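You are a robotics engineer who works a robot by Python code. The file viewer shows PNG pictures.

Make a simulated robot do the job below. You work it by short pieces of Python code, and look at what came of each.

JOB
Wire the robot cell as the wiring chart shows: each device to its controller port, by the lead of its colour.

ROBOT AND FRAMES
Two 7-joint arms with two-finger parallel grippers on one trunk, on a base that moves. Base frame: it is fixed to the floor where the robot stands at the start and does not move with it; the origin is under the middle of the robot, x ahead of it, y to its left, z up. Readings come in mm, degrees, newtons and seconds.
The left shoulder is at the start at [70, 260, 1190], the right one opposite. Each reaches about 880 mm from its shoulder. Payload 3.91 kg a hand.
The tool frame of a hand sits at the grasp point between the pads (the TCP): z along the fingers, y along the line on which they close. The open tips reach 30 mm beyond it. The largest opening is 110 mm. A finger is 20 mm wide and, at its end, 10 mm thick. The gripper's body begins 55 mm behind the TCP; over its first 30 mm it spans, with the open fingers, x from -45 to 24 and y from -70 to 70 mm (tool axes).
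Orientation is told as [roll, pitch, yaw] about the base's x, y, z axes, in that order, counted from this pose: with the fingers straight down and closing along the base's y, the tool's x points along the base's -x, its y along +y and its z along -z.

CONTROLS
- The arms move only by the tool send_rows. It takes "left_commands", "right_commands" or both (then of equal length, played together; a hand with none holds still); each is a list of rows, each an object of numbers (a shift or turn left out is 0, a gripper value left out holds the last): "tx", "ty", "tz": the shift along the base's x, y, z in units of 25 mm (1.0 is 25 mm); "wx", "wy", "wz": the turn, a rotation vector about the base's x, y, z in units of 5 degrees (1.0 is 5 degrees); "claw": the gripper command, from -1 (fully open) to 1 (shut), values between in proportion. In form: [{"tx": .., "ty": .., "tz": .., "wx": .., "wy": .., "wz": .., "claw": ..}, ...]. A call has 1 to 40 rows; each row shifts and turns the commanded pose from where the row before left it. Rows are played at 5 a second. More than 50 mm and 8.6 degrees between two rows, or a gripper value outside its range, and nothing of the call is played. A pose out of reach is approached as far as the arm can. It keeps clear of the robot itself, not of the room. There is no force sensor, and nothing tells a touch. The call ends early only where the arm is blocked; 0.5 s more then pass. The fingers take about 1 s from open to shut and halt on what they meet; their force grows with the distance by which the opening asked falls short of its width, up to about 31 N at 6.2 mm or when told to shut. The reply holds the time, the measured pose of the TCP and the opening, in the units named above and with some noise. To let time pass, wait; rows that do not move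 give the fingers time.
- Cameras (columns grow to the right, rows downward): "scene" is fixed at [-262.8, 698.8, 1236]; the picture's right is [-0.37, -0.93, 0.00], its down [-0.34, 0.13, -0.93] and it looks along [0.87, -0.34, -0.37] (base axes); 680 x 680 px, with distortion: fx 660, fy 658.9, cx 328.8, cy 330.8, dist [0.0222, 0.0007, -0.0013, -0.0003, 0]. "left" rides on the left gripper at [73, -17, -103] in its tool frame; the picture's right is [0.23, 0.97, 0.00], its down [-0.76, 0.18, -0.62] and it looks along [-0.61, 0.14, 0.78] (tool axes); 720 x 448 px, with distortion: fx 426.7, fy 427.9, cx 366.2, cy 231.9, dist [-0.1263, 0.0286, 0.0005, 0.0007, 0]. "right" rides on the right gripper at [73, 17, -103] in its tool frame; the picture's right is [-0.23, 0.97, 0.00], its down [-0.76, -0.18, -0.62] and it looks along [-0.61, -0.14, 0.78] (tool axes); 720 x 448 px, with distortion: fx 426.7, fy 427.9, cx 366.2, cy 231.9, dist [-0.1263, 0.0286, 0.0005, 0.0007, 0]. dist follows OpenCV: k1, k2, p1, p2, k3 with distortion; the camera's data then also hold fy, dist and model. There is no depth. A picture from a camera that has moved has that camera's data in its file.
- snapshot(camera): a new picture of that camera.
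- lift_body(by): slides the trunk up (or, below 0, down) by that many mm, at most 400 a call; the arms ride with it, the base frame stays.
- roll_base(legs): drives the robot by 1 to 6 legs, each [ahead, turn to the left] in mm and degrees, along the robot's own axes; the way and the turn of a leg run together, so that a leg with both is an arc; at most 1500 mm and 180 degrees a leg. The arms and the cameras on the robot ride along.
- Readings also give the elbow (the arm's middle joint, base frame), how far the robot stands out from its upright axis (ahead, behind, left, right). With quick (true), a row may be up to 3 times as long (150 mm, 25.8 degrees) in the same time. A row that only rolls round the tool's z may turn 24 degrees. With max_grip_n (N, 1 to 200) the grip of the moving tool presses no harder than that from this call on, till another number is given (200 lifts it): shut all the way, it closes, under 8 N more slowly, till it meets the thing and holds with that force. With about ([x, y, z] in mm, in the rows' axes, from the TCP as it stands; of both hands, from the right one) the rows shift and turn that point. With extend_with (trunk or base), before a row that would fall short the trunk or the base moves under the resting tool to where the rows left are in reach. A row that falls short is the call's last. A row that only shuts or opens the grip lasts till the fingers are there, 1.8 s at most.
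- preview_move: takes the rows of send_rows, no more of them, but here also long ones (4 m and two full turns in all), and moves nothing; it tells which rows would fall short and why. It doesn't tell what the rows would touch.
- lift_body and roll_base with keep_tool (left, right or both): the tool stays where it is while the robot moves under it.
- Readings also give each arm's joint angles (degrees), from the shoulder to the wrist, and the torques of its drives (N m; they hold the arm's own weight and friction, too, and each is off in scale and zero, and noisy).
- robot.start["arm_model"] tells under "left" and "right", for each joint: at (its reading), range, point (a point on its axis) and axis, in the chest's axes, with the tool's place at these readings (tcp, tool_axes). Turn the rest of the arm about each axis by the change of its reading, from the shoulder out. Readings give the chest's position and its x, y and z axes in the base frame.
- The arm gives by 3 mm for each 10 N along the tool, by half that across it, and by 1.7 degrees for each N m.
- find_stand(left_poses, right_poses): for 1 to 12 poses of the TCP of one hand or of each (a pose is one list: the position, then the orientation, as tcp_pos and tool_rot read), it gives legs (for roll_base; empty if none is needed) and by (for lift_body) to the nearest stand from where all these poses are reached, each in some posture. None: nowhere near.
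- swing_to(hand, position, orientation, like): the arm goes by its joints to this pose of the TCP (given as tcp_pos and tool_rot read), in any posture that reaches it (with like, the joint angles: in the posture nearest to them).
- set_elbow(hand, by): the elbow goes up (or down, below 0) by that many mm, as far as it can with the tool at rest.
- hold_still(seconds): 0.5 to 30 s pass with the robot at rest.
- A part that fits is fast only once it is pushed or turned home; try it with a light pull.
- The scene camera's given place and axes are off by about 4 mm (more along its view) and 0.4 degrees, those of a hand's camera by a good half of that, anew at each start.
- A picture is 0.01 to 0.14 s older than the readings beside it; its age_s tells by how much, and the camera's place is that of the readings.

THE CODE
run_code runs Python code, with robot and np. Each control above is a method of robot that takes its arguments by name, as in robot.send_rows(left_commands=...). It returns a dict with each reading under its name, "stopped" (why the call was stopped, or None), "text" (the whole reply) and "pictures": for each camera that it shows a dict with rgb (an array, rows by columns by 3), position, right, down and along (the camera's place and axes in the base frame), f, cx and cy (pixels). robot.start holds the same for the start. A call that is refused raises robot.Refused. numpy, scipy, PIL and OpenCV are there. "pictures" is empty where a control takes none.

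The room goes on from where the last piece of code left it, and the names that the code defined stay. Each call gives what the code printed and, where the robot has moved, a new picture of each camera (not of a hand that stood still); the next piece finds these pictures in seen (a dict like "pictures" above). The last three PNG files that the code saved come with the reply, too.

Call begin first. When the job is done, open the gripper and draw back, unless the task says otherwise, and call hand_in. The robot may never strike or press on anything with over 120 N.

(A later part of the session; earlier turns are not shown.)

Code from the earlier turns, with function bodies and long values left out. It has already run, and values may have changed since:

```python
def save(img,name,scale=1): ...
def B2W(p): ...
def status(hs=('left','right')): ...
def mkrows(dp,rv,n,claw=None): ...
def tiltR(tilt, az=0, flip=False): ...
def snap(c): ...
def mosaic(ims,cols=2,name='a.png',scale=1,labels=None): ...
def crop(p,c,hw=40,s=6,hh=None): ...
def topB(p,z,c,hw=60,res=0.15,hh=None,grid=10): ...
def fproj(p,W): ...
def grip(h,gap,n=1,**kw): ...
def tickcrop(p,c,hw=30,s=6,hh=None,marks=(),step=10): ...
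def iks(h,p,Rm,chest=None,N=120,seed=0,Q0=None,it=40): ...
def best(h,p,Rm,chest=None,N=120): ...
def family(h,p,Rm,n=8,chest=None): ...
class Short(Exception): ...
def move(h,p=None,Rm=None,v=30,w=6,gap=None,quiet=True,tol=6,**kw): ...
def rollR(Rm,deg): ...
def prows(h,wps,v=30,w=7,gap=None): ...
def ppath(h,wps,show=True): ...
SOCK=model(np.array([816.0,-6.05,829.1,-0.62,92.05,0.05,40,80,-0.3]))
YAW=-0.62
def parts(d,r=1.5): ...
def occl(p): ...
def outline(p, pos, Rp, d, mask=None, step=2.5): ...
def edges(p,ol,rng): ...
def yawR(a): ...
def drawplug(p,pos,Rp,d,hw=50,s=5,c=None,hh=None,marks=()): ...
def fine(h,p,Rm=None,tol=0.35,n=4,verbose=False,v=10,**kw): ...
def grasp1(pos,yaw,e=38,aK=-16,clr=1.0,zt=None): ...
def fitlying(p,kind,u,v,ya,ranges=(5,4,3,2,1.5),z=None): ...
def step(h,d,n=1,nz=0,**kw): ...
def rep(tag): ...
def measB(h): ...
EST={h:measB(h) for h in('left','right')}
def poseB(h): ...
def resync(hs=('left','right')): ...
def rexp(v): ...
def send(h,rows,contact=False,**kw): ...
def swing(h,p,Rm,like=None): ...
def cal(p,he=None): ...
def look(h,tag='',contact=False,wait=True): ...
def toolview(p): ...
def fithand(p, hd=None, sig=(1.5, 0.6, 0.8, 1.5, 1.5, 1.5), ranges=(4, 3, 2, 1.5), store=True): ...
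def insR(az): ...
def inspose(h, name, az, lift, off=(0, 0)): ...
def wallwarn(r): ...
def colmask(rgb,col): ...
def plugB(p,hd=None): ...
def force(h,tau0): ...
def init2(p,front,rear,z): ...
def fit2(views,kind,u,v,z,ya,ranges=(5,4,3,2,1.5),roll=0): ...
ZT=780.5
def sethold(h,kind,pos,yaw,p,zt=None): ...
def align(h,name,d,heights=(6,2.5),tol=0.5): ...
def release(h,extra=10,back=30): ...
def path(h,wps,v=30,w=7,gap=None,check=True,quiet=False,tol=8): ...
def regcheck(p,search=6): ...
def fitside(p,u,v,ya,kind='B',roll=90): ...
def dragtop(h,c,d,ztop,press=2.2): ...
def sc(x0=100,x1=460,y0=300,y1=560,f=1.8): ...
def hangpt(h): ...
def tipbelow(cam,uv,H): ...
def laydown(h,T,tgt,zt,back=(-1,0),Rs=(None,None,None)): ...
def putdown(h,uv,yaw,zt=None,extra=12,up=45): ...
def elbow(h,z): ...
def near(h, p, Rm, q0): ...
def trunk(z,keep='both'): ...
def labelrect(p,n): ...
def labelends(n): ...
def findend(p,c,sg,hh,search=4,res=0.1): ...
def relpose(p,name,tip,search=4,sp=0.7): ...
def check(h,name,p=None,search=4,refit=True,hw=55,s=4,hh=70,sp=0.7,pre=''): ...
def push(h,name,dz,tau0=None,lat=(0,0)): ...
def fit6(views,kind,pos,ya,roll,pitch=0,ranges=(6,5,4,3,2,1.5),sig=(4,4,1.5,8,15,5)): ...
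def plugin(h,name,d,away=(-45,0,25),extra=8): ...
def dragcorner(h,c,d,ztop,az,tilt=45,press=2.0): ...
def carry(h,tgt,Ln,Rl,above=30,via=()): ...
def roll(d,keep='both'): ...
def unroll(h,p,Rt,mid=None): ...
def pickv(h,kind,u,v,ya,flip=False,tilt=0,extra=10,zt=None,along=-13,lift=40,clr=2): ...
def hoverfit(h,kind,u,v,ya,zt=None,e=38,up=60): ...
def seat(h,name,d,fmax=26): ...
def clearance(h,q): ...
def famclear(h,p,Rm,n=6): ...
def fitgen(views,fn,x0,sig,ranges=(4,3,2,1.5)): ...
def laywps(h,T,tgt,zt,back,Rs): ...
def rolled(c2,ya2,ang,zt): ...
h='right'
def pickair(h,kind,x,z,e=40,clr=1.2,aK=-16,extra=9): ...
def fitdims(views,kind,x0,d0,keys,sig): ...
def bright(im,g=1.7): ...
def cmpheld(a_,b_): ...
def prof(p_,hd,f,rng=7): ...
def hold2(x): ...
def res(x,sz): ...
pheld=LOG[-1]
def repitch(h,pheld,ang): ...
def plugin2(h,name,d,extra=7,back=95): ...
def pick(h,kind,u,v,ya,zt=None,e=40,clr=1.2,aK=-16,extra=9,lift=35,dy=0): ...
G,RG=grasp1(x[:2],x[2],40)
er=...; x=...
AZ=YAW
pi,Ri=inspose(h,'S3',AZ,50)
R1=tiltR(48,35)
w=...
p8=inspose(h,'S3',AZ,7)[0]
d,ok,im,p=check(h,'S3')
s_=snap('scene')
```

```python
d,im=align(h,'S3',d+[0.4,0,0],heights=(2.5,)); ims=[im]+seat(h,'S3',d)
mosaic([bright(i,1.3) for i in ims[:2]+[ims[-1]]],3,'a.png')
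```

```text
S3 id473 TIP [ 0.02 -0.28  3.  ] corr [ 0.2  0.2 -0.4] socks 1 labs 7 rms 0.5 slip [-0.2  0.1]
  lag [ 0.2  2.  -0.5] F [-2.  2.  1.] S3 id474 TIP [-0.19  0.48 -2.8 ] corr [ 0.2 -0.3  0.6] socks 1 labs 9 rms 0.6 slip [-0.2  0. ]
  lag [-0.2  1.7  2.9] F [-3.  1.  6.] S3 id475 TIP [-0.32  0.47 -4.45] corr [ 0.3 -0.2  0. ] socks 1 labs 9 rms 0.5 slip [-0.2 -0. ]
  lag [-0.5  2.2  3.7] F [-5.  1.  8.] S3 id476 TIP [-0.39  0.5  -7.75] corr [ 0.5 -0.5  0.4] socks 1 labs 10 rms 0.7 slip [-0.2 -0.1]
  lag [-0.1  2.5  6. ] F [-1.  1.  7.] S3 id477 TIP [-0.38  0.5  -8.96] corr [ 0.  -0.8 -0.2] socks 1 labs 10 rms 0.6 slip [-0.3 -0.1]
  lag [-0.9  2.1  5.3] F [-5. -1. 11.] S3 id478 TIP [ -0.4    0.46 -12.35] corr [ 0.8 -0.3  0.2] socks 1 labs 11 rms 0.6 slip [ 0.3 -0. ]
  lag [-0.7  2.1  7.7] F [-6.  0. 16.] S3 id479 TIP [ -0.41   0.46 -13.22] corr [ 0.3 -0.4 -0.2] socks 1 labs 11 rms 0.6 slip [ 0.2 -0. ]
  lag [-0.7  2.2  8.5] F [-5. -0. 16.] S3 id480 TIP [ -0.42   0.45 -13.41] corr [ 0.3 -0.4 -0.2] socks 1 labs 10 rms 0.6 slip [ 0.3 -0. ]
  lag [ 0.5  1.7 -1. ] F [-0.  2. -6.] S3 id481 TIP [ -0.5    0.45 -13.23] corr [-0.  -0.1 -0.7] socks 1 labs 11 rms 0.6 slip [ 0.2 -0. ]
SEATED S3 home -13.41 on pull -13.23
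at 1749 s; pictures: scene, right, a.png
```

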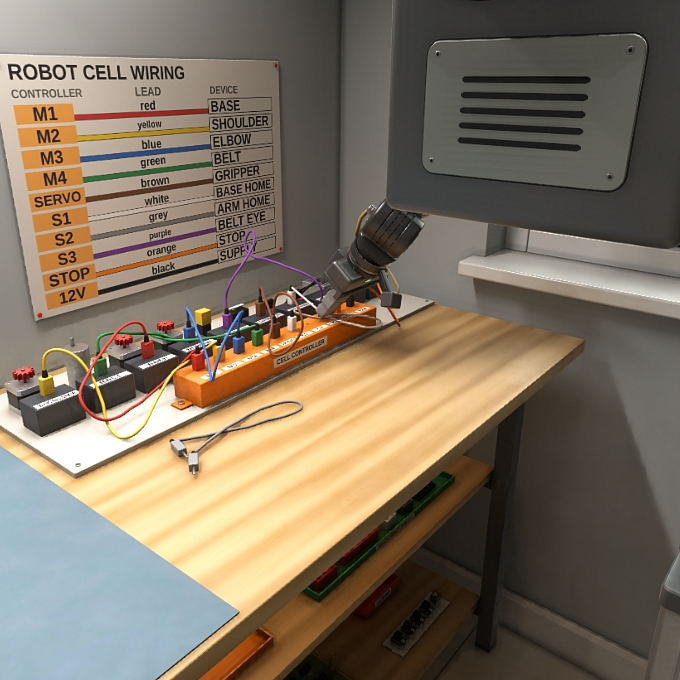

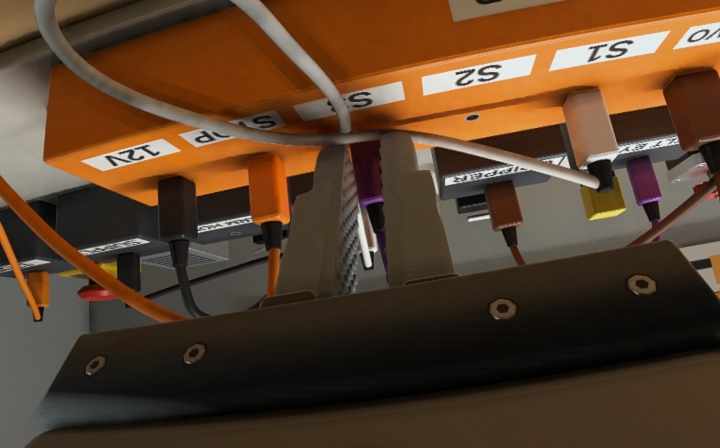

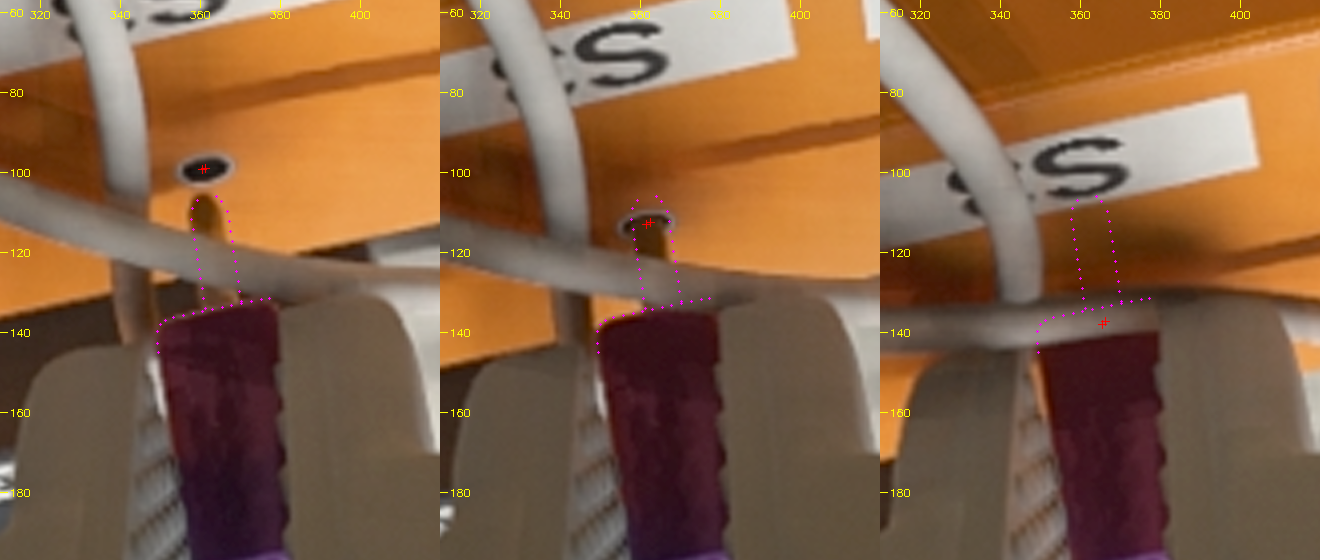

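```python
a=release(h,7,back=22); p0,Rn=poseB(h); move(h,p0-Rn[:,2]*15,v=8); b=look(h)
def footcrop(p_,name,s=9,hw=28,hh=26,g=1.5):
    c=fproj(p_,B2W(SOCK[name]+[0,0,6]))[0]; return bright(crop(p_,c,hw,s,hh),g)
mosaic([footcrop(q_,n) for q_ in (a,b) for n in ('STOP','S3','S1')],3,'a.png')
```

```text
at 1752 s; pictures: scene, right, a.png
```

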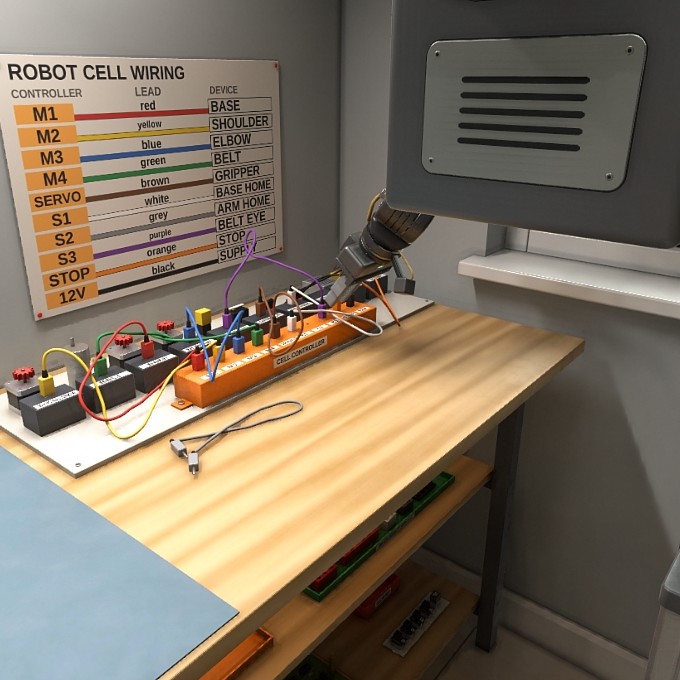

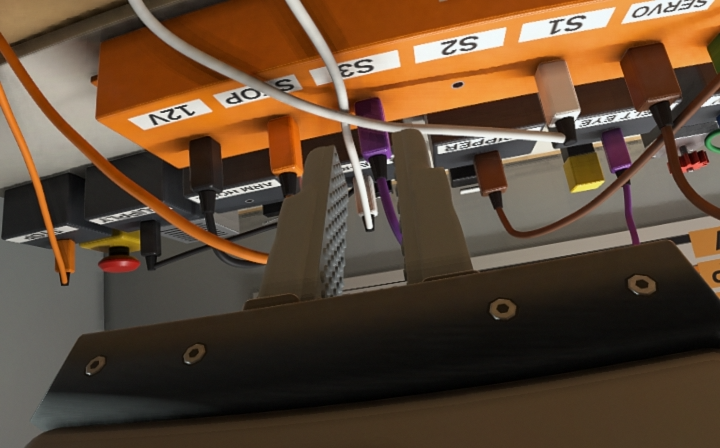

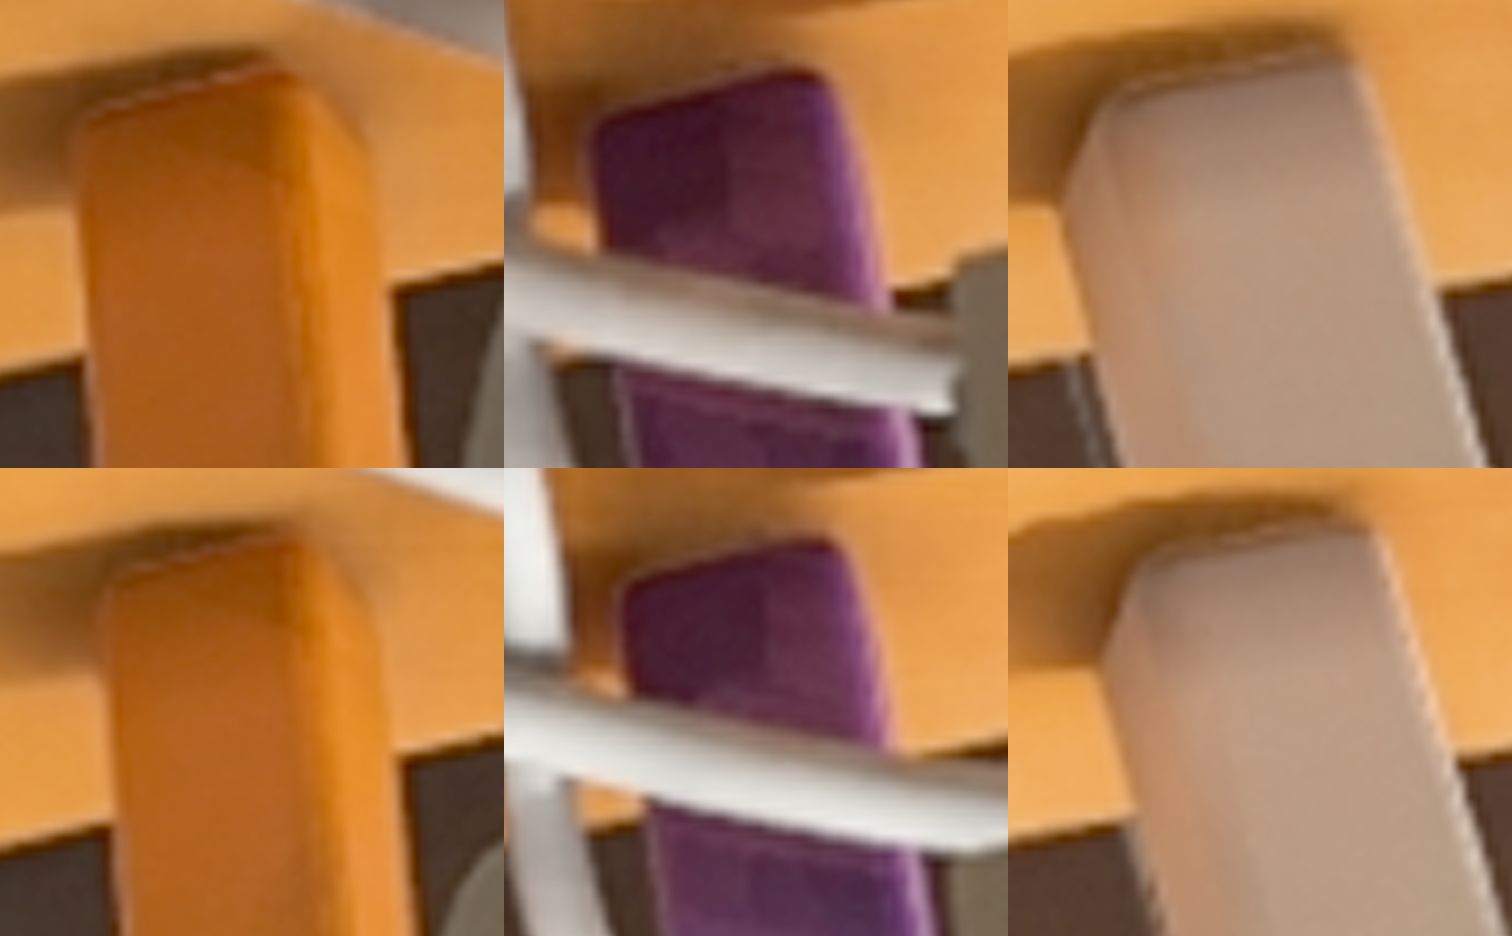

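```python
ph,Rh=inspose(h,'S3',AZ,-13.6+6); ph=ph+[-0.3,0,0]
p0,Rn=poseB(h); path(h,[(ph-Rn[:,2]*15,Rh,8),(ph,Rh,4)],gap=19)
grip(h,13); r=grip(h,0,2,contact=True); print('gap',r[h+'_finger_gap']); tau0=np.array(r[h+'_joint torques']); pa=look(h,contact=True)
for k in range(2):
    send(h,mkrows(B2W([0,0,-3.3]),[0,0,0],3),contact=True); pb=look(h,contact=True); print('lag',measB(h)[0]-EST[h][0],'F',np.round(force(h,tau0)))
send(h,mkrows(B2W([0,0,6.3]),[0,0,0],3),contact=True); pc=look(h,contact=True)
mosaic([bright(tickcrop(q_,(362,135),35,7,45),1.5) for q_ in (pa,pb,pc)],3,'a.png')
a=release(h,7,back=45); p0,Rn=poseB(h); move(h,p0-Rn[:,2]*45,v=10)
```

```text
right at [ 793. -105.  869.] gap 19.0 q [57, 48, -95, 99, -22, -48, 110] elb [ 523. -318. 1178.] right ext -384 
gap 11.1
lag [-0.24 -0.04  3.04] F [-2. -1.  8.]
lag [-1.8   0.05  6.54] F [-3. -2. 13.]
at 1764 s; pictures: scene, right, a.png
```

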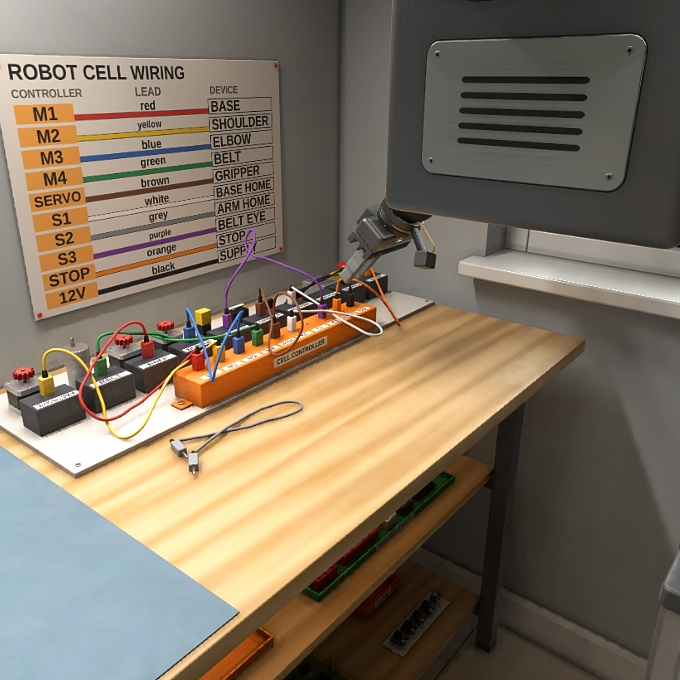

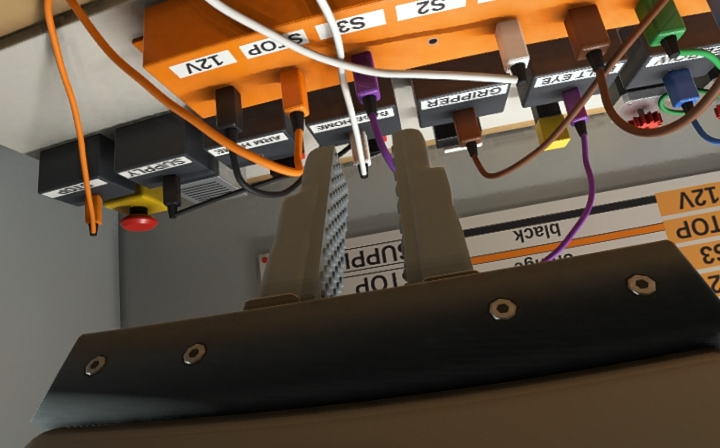

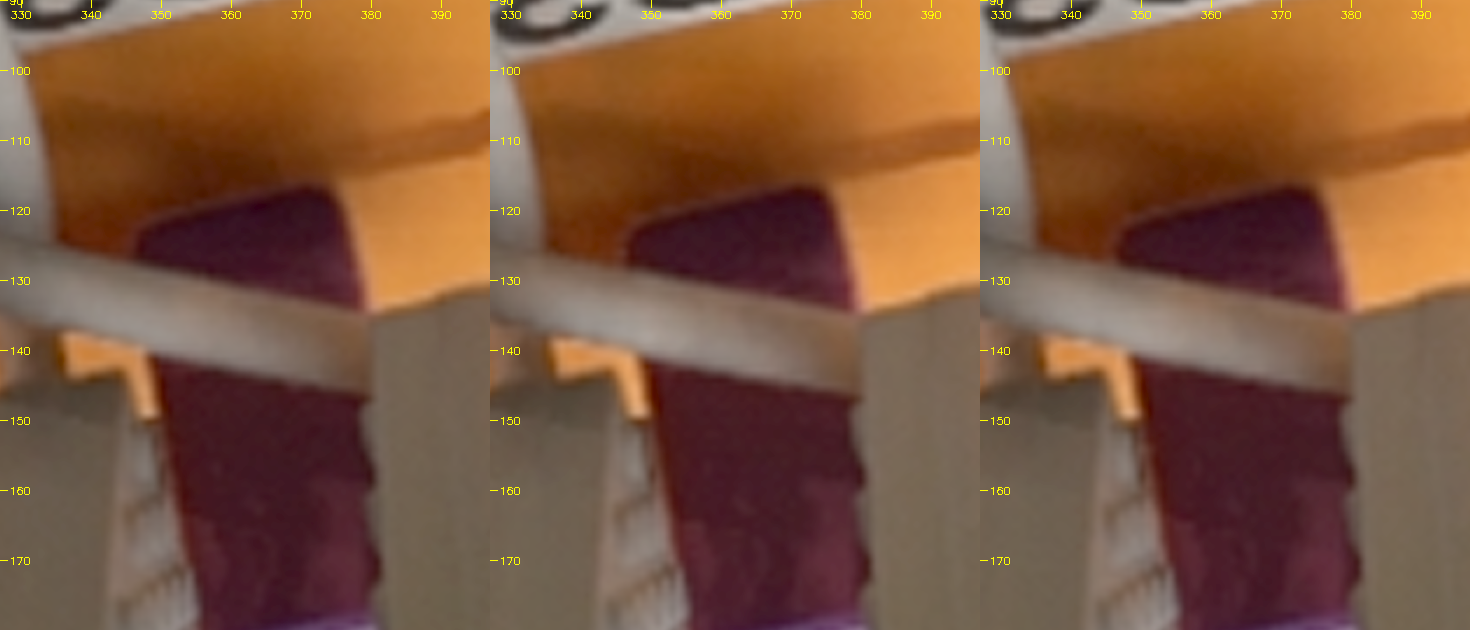

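```python
p0,Rn=poseB(h)
w=[((730,-95,990),Rn),((750,-60,1000),rollR(tiltR(45,20,True),-90)),((710,60,980),tiltR(35,60)),((690,220,900),tiltR(30,110))]
if ppath(h,w):
    path(h,w,gap=90,v=25)
    p=look(h); save(topB(p,ZT+6,(700,270),hw=70,res=0.2,hh=65),'a.png')
```

```text
34 every row is in reach
right at [690. 220. 900.] gap 90.3 q [75, 12, -109, 86, -44, 6, -128] elb [ 657. -105. 1226.] right ext -173
at 1775 s; pictures: scene, right, a.png
```

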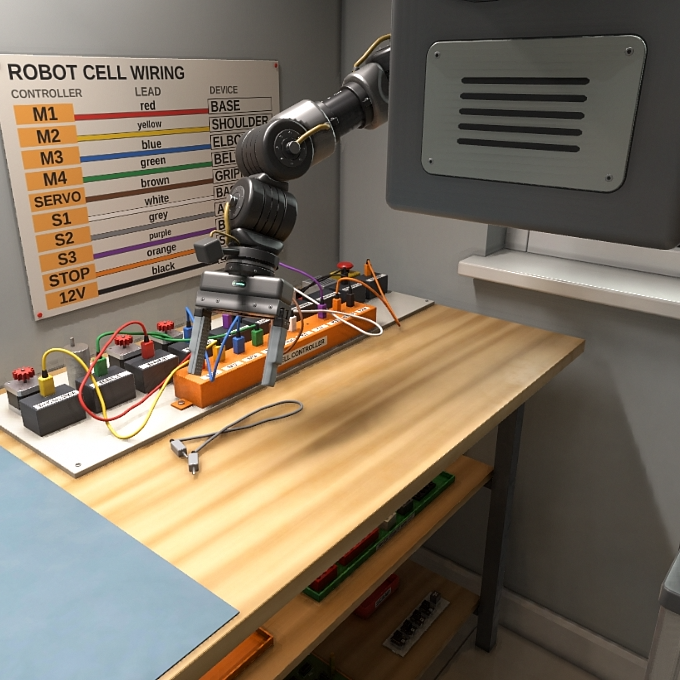

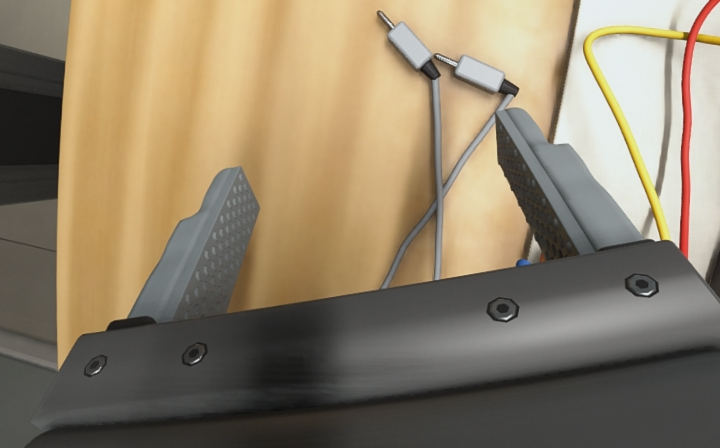

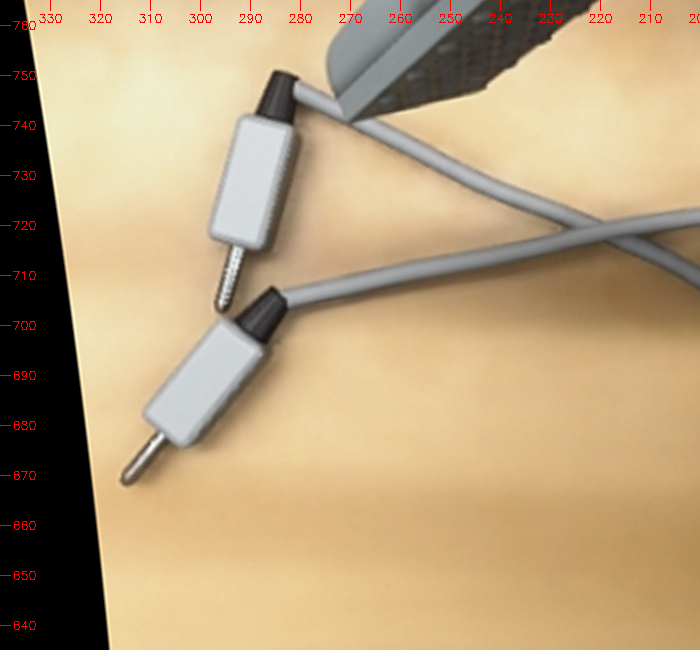

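```python
x,er,im=fitlying(p,'J',679,306,140); print(x,er)
path(h,[((690,280,890),tiltR(5,30))],gap=36,w=8)
im0=pickv(h,'J',*x,flip=True,extra=9,clr=2.5,along=-7,lift=30)
path(h,[((640,270,850),tiltR(0,115,True))],v=12)
putdown(h,(615,250),100,up=45,extra=14)
p=look(h); x,er,im=fitlying(p,'J',615,250,100); print(x,er); mosaic([im0,im,topB(p,ZT+6,(630,235),hw=55,res=0.2,hh=55)],3,'a.png')
```

```text
[679.82 306.97 138.89] 0.8647751787020602
right at [690. 280. 890.] gap 36.1 q [74, -11, -103, 73, -72, -16, -37] elb [ 648.   43. 1217.] right ext -117 
right at [685. 302. 834.] gap 31.4 q [66, -19, -105, 51, -71, -13, 21] elb [ 614.   97. 1181.] right ext -123 
  lying [678.8  306.12 139.93] 0.5
  gap 11.1
right at [640. 270. 850.] gap 11.1 q [69, -11, -106, 75, -74, -17, 61] elb [ 636.   45. 1184.] right ext -118 
[615.03 252.3   99.23] 0.47532164689958106
at 1793 s; pictures: scene, right, a.png
```

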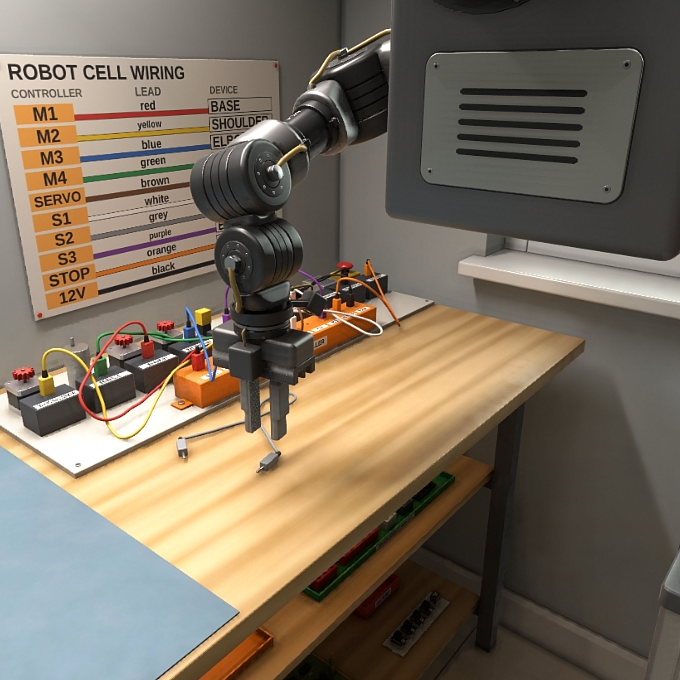

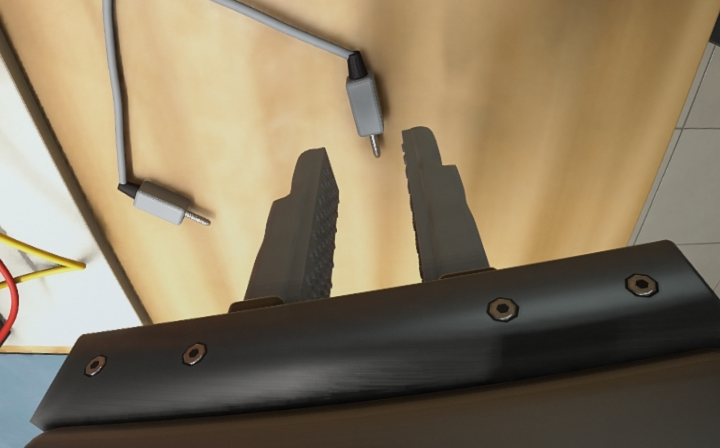

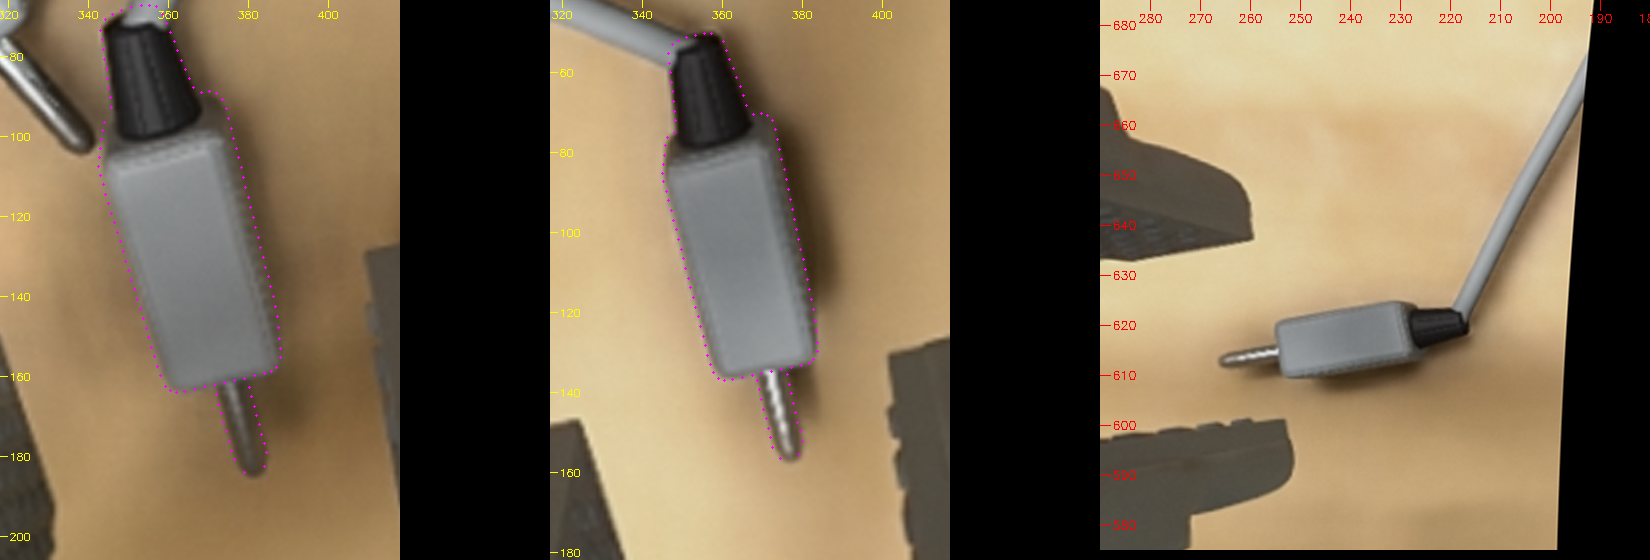

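```python
G,RG=grasp1(x[:2],x[2],40)
w=[((625,235,900),tiltR(0,-50)),((635,220,910),tiltR(5,30)),((630,210,895),tiltR(25,85)),(G+[0,0,50],RG)]
if ppath(h,w+[(G,RG)]):
    path(h,w,gap=36,w=8); p=look(h); x,er,im=fitlying(p,'J',*x); print(x,er)
    ims=pick(h,'J',*x); mosaic([im]+ims,3,'b.png')
    AZ=YAW; pi,Ri=inspose(h,'S2',AZ,50); R1=tiltR(45,35)
    w=[((660,150,920),tiltR(45,75)),((720,20,960),R1),((745,-45,975),rollR(R1,90)),((755,-62,955),Ri),(pi+[-28,0,0],Ri)]
    if ppath(h,w+[(pi+[0,0,-65],Ri)]):
        path(h,w,v=15); p=look(h); s_=snap('scene'); save(crop(s_,(280,350),120,4,100),'a.png')
```

```text
33 every row is in reach
right at [620. 220. 859.] gap 35.9 q [70, 20, -125, 97, -6, 2, -124] elb [ 633. -158. 1182.] right ext -231 
[615.4  251.18  99.74] 0.5822677624064737
  lying [615.51 252.06  99.82] 0.53 tool-G [ 1.66  0.23 22.1 ]
  lying [615.24 252.46  99.89] 0.47 tool-G [1.12 0.56 8.47]
  lying [615.74 251.31  99.95] 0.37 tool-G [ 1.48 -0.33 -0.19]
  held gap 11.0 shift [ 0.38 -0.12 -0.03 -0.01  0.   -0.03] 0.4 [ 3.87  0.13 38.86]
  free pitch 0.6 0.38
34 every row is in reach
right at [765. -64. 925.] gap 11.0 q [65, 47, -98, 113, -39, -58, 130] elb [ 547. -311. 1208.] right ext -375
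at 1818 s; pictures: scene, right, b.png, a.png
```

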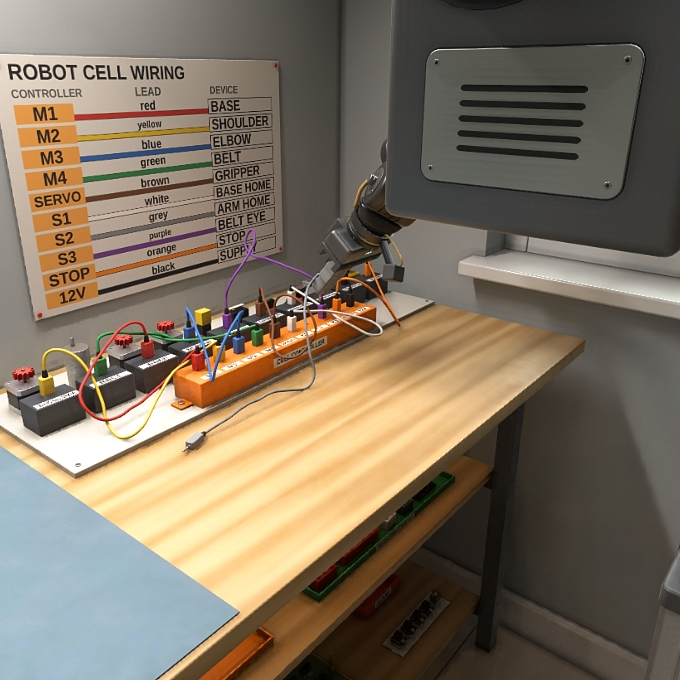

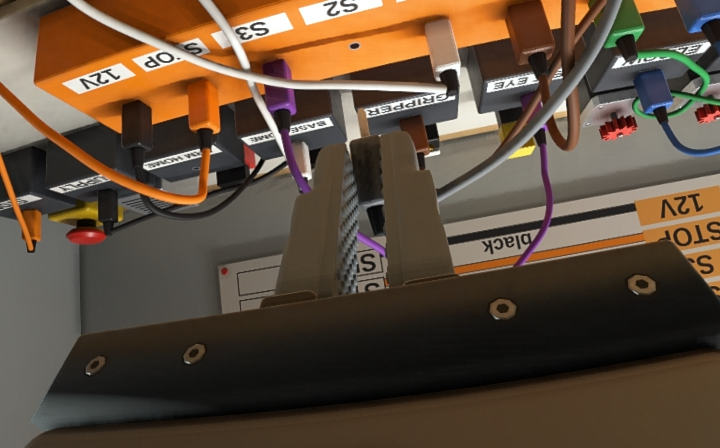

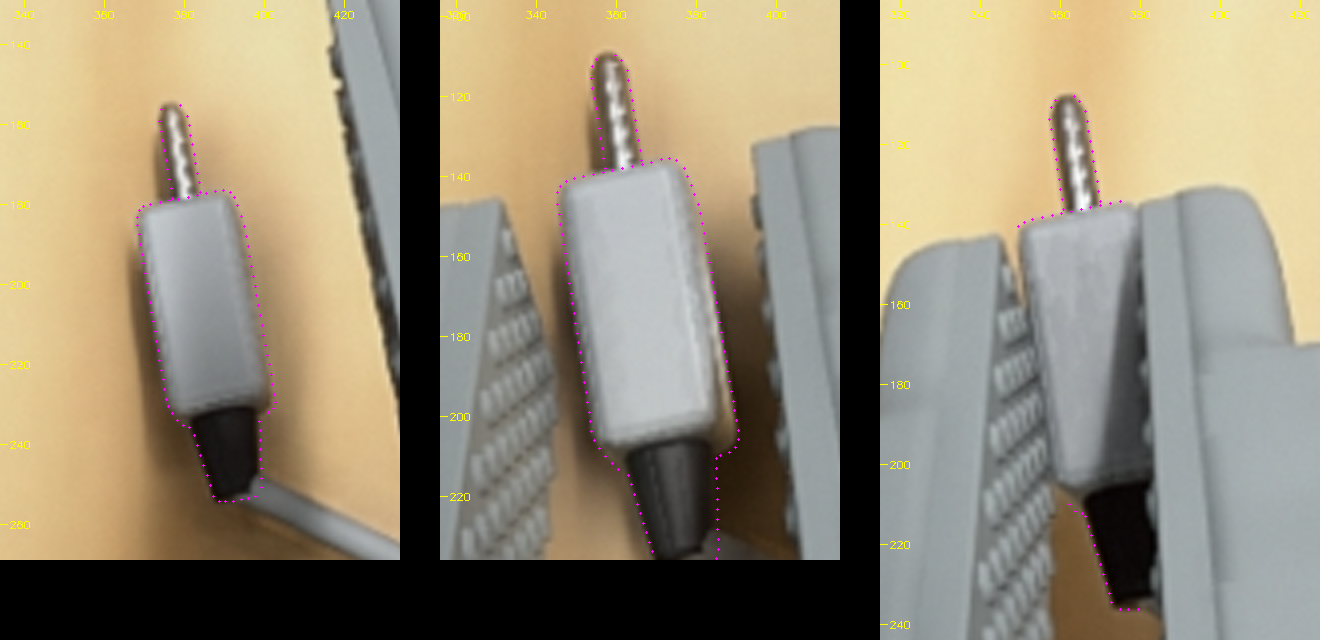

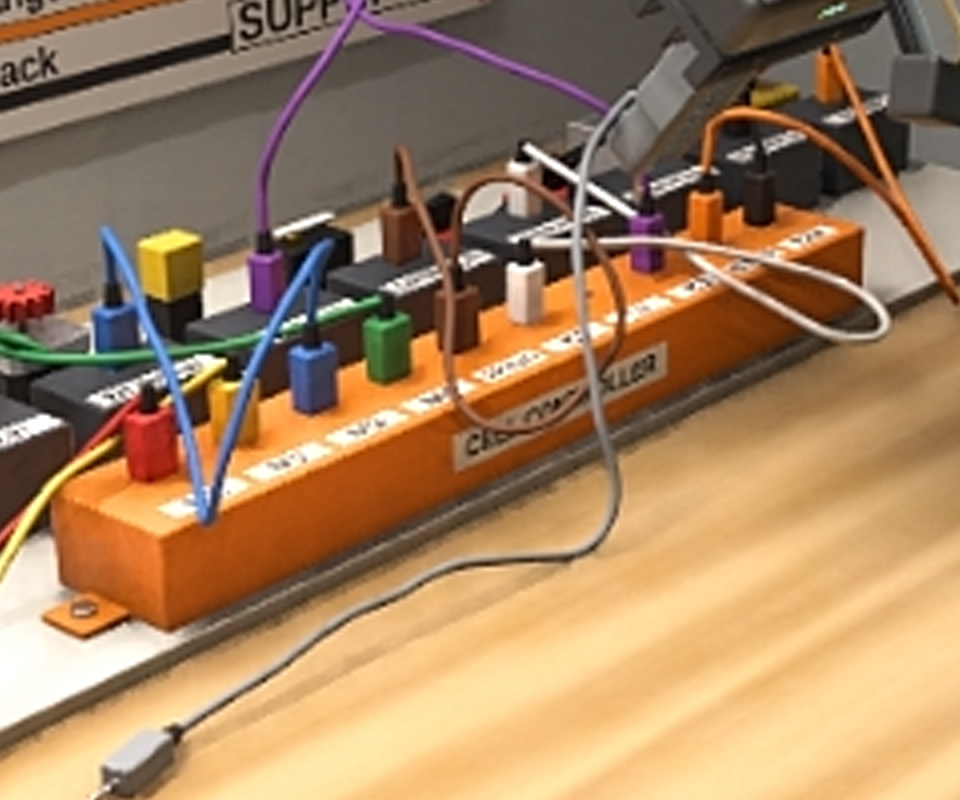

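```python
import inspect
print(status() if 'status' in globals() else None)
print(SOCK['S2'],SOCK['ARM HOME'] if 'ARM HOME' in SOCK else list(SOCK))
im=look(h)
s=snap('scene')
```

```text
left B [ 699.74  600.15 1129.74] z [ 0.64 -0.   -0.77] x [ 0.77 -0.    0.64] gap 99.6 q [116.6, 72.7, -118.3, 139.5, -63.7, -33.2, -29.5] elb [ 439.53  818.7  1377.1 ]
right B [765.4  -64.48 925.23] z [ 0.64 -0.01 -0.77] x [-0.77  0.01 -0.64] gap 11.0 q [65.4, 46.7, -97.8, 112.8, -38.9, -57.6, 130.0] elb [ 546.85 -311.   1208.5 ]
t 1818.5 base [232.15 208.86] 28.8 chest z 1327.5 out [565.0, 284.0, 685.0, 584.0]
None
[815.65 -64.85 829.1 ] [ 906.18 -205.78  828.8 ]
at 1819 s; pictures: scene
```

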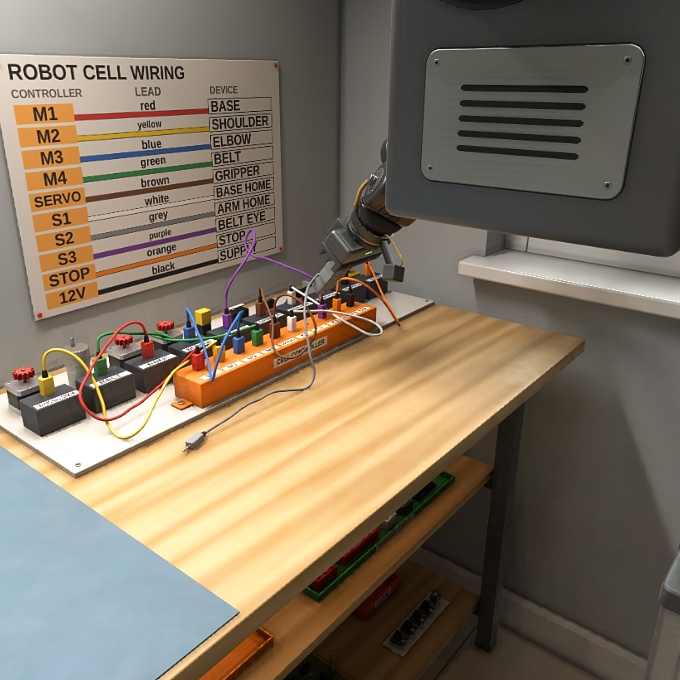

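```python
print(type(im), im.keys() if hasattr(im,'keys') else None)
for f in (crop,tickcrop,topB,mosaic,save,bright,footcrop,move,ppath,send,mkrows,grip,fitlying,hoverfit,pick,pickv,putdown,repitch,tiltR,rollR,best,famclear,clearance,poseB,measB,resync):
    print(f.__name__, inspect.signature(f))
from PIL import Image
p=im if hasattr(im,'keys') and 'rgb' in im else im
Image.fromarray(p['rgb']).resize((1440,896),Image.BICUBIC).save('a.png')
Image.fromarray(s['rgb'][230:400,230:430]).resize((1200,1020),Image.BICUBIC).save('b.png')
```

```text
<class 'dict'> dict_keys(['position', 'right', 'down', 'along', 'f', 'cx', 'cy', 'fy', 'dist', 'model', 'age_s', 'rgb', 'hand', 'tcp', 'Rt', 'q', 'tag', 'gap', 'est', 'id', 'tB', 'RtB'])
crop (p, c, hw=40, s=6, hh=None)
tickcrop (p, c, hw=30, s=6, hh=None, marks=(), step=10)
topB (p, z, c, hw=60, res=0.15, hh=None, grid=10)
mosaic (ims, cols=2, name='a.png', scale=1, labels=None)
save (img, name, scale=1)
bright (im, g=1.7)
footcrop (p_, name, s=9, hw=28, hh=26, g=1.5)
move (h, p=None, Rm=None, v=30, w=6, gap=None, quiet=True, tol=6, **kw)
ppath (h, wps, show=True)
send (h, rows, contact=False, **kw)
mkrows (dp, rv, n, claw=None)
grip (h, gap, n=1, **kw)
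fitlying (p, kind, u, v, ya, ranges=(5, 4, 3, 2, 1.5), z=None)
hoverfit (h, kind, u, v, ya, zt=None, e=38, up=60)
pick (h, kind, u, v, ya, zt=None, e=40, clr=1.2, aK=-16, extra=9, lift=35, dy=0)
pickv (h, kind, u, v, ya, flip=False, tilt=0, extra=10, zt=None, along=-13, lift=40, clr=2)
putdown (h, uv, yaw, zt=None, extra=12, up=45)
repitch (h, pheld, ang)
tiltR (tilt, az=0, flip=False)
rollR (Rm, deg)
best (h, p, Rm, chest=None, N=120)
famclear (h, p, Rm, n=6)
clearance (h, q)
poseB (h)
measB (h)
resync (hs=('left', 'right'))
at 1819 s; pictures: a.png, b.png
```

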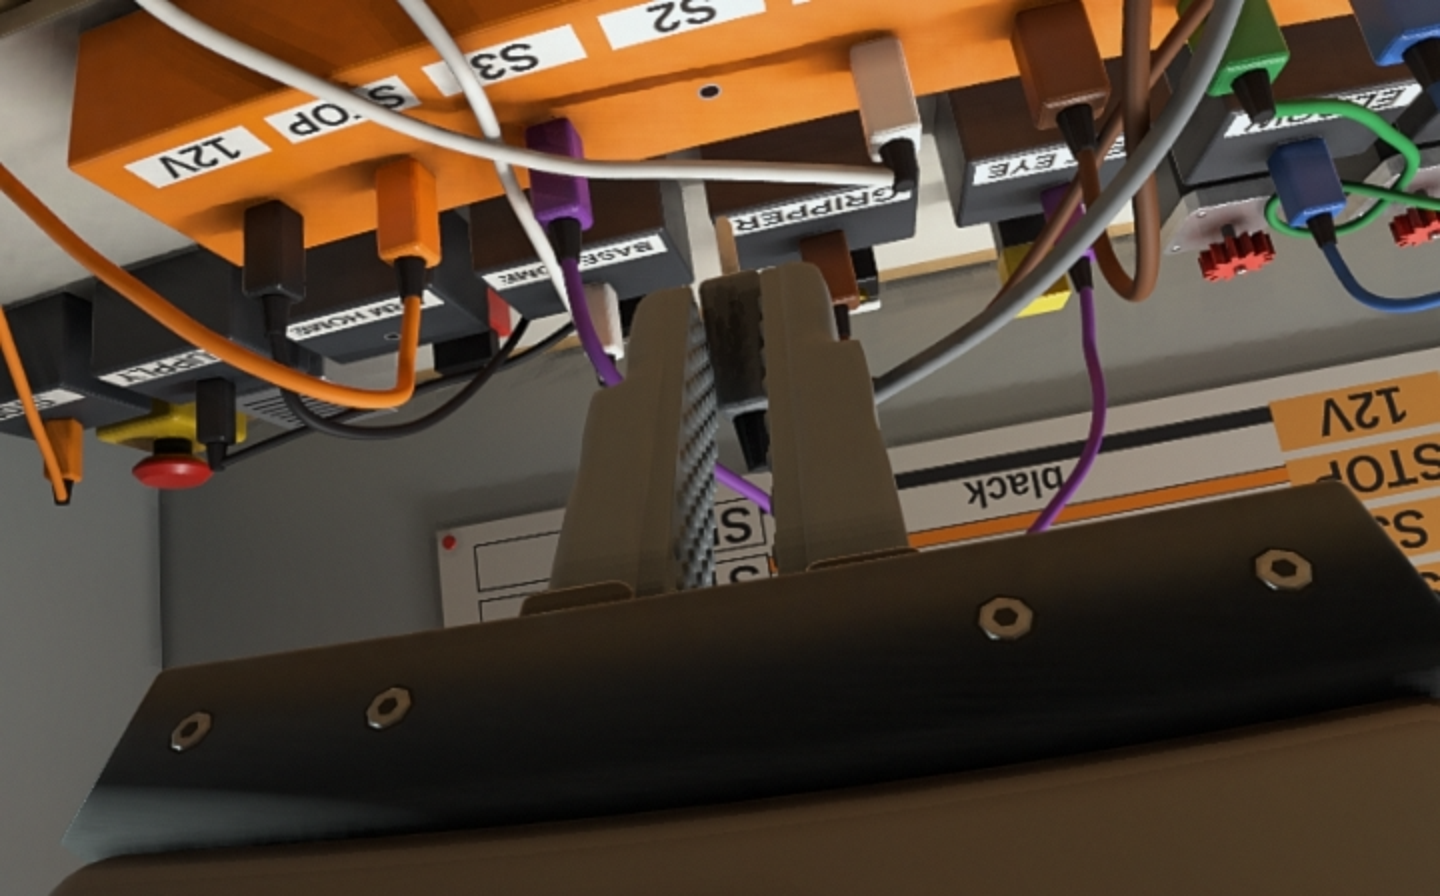

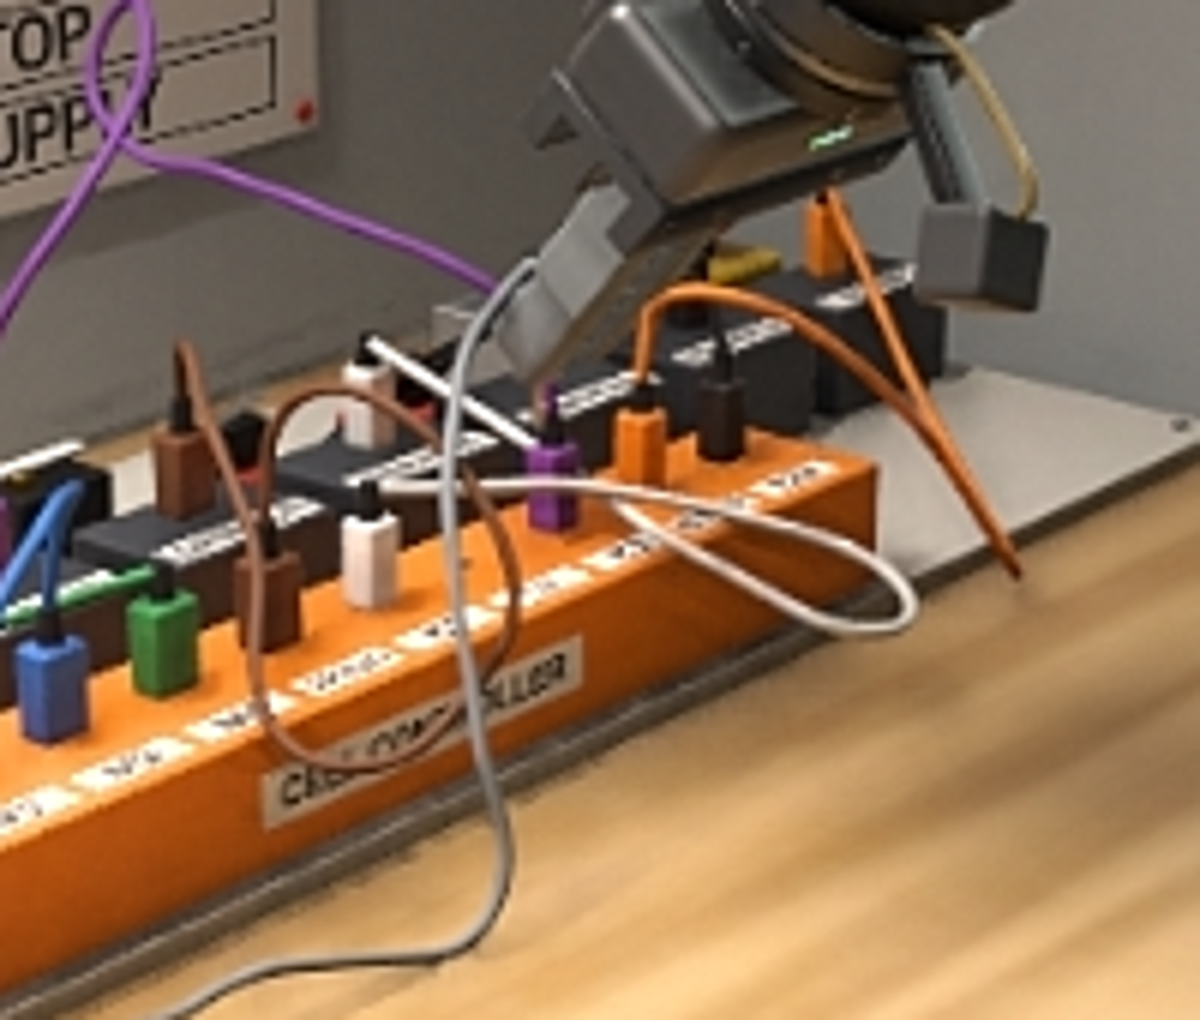

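```python
h='right'; AZ=YAW
p5,Ri=inspose(h,'S2',AZ,6)
r=path(h,[(p5+[-28,0,0],Ri,10)])
r=path(h,[(p5+[-12,0,0],Ri,6)])
im=look(h)
Image.fromarray(im['rgb']).resize((1440,896),Image.BICUBIC).save('a.png')
s=snap('scene')
Image.fromarray(s['rgb'][230:400,230:430]).resize((1200,1020),Image.BICUBIC).save('b.png')
print(measB(h)[0],p5)
```

```text
right at [765. -65. 881.] gap 11.0 q [62, 46, -102, 108, -24, -57, 120] elb [ 545. -303. 1187.] right ext -374 
right at [782. -65. 881.] gap 11.0 q [62, 44, -101, 105, -26, -55, 120] elb [ 547. -301. 1184.] right ext -369 
[780.94 -64.17 880.3 ] [793.68 -64.71 881.38]
at 1822 s; pictures: scene, right, a.png, b.png
```

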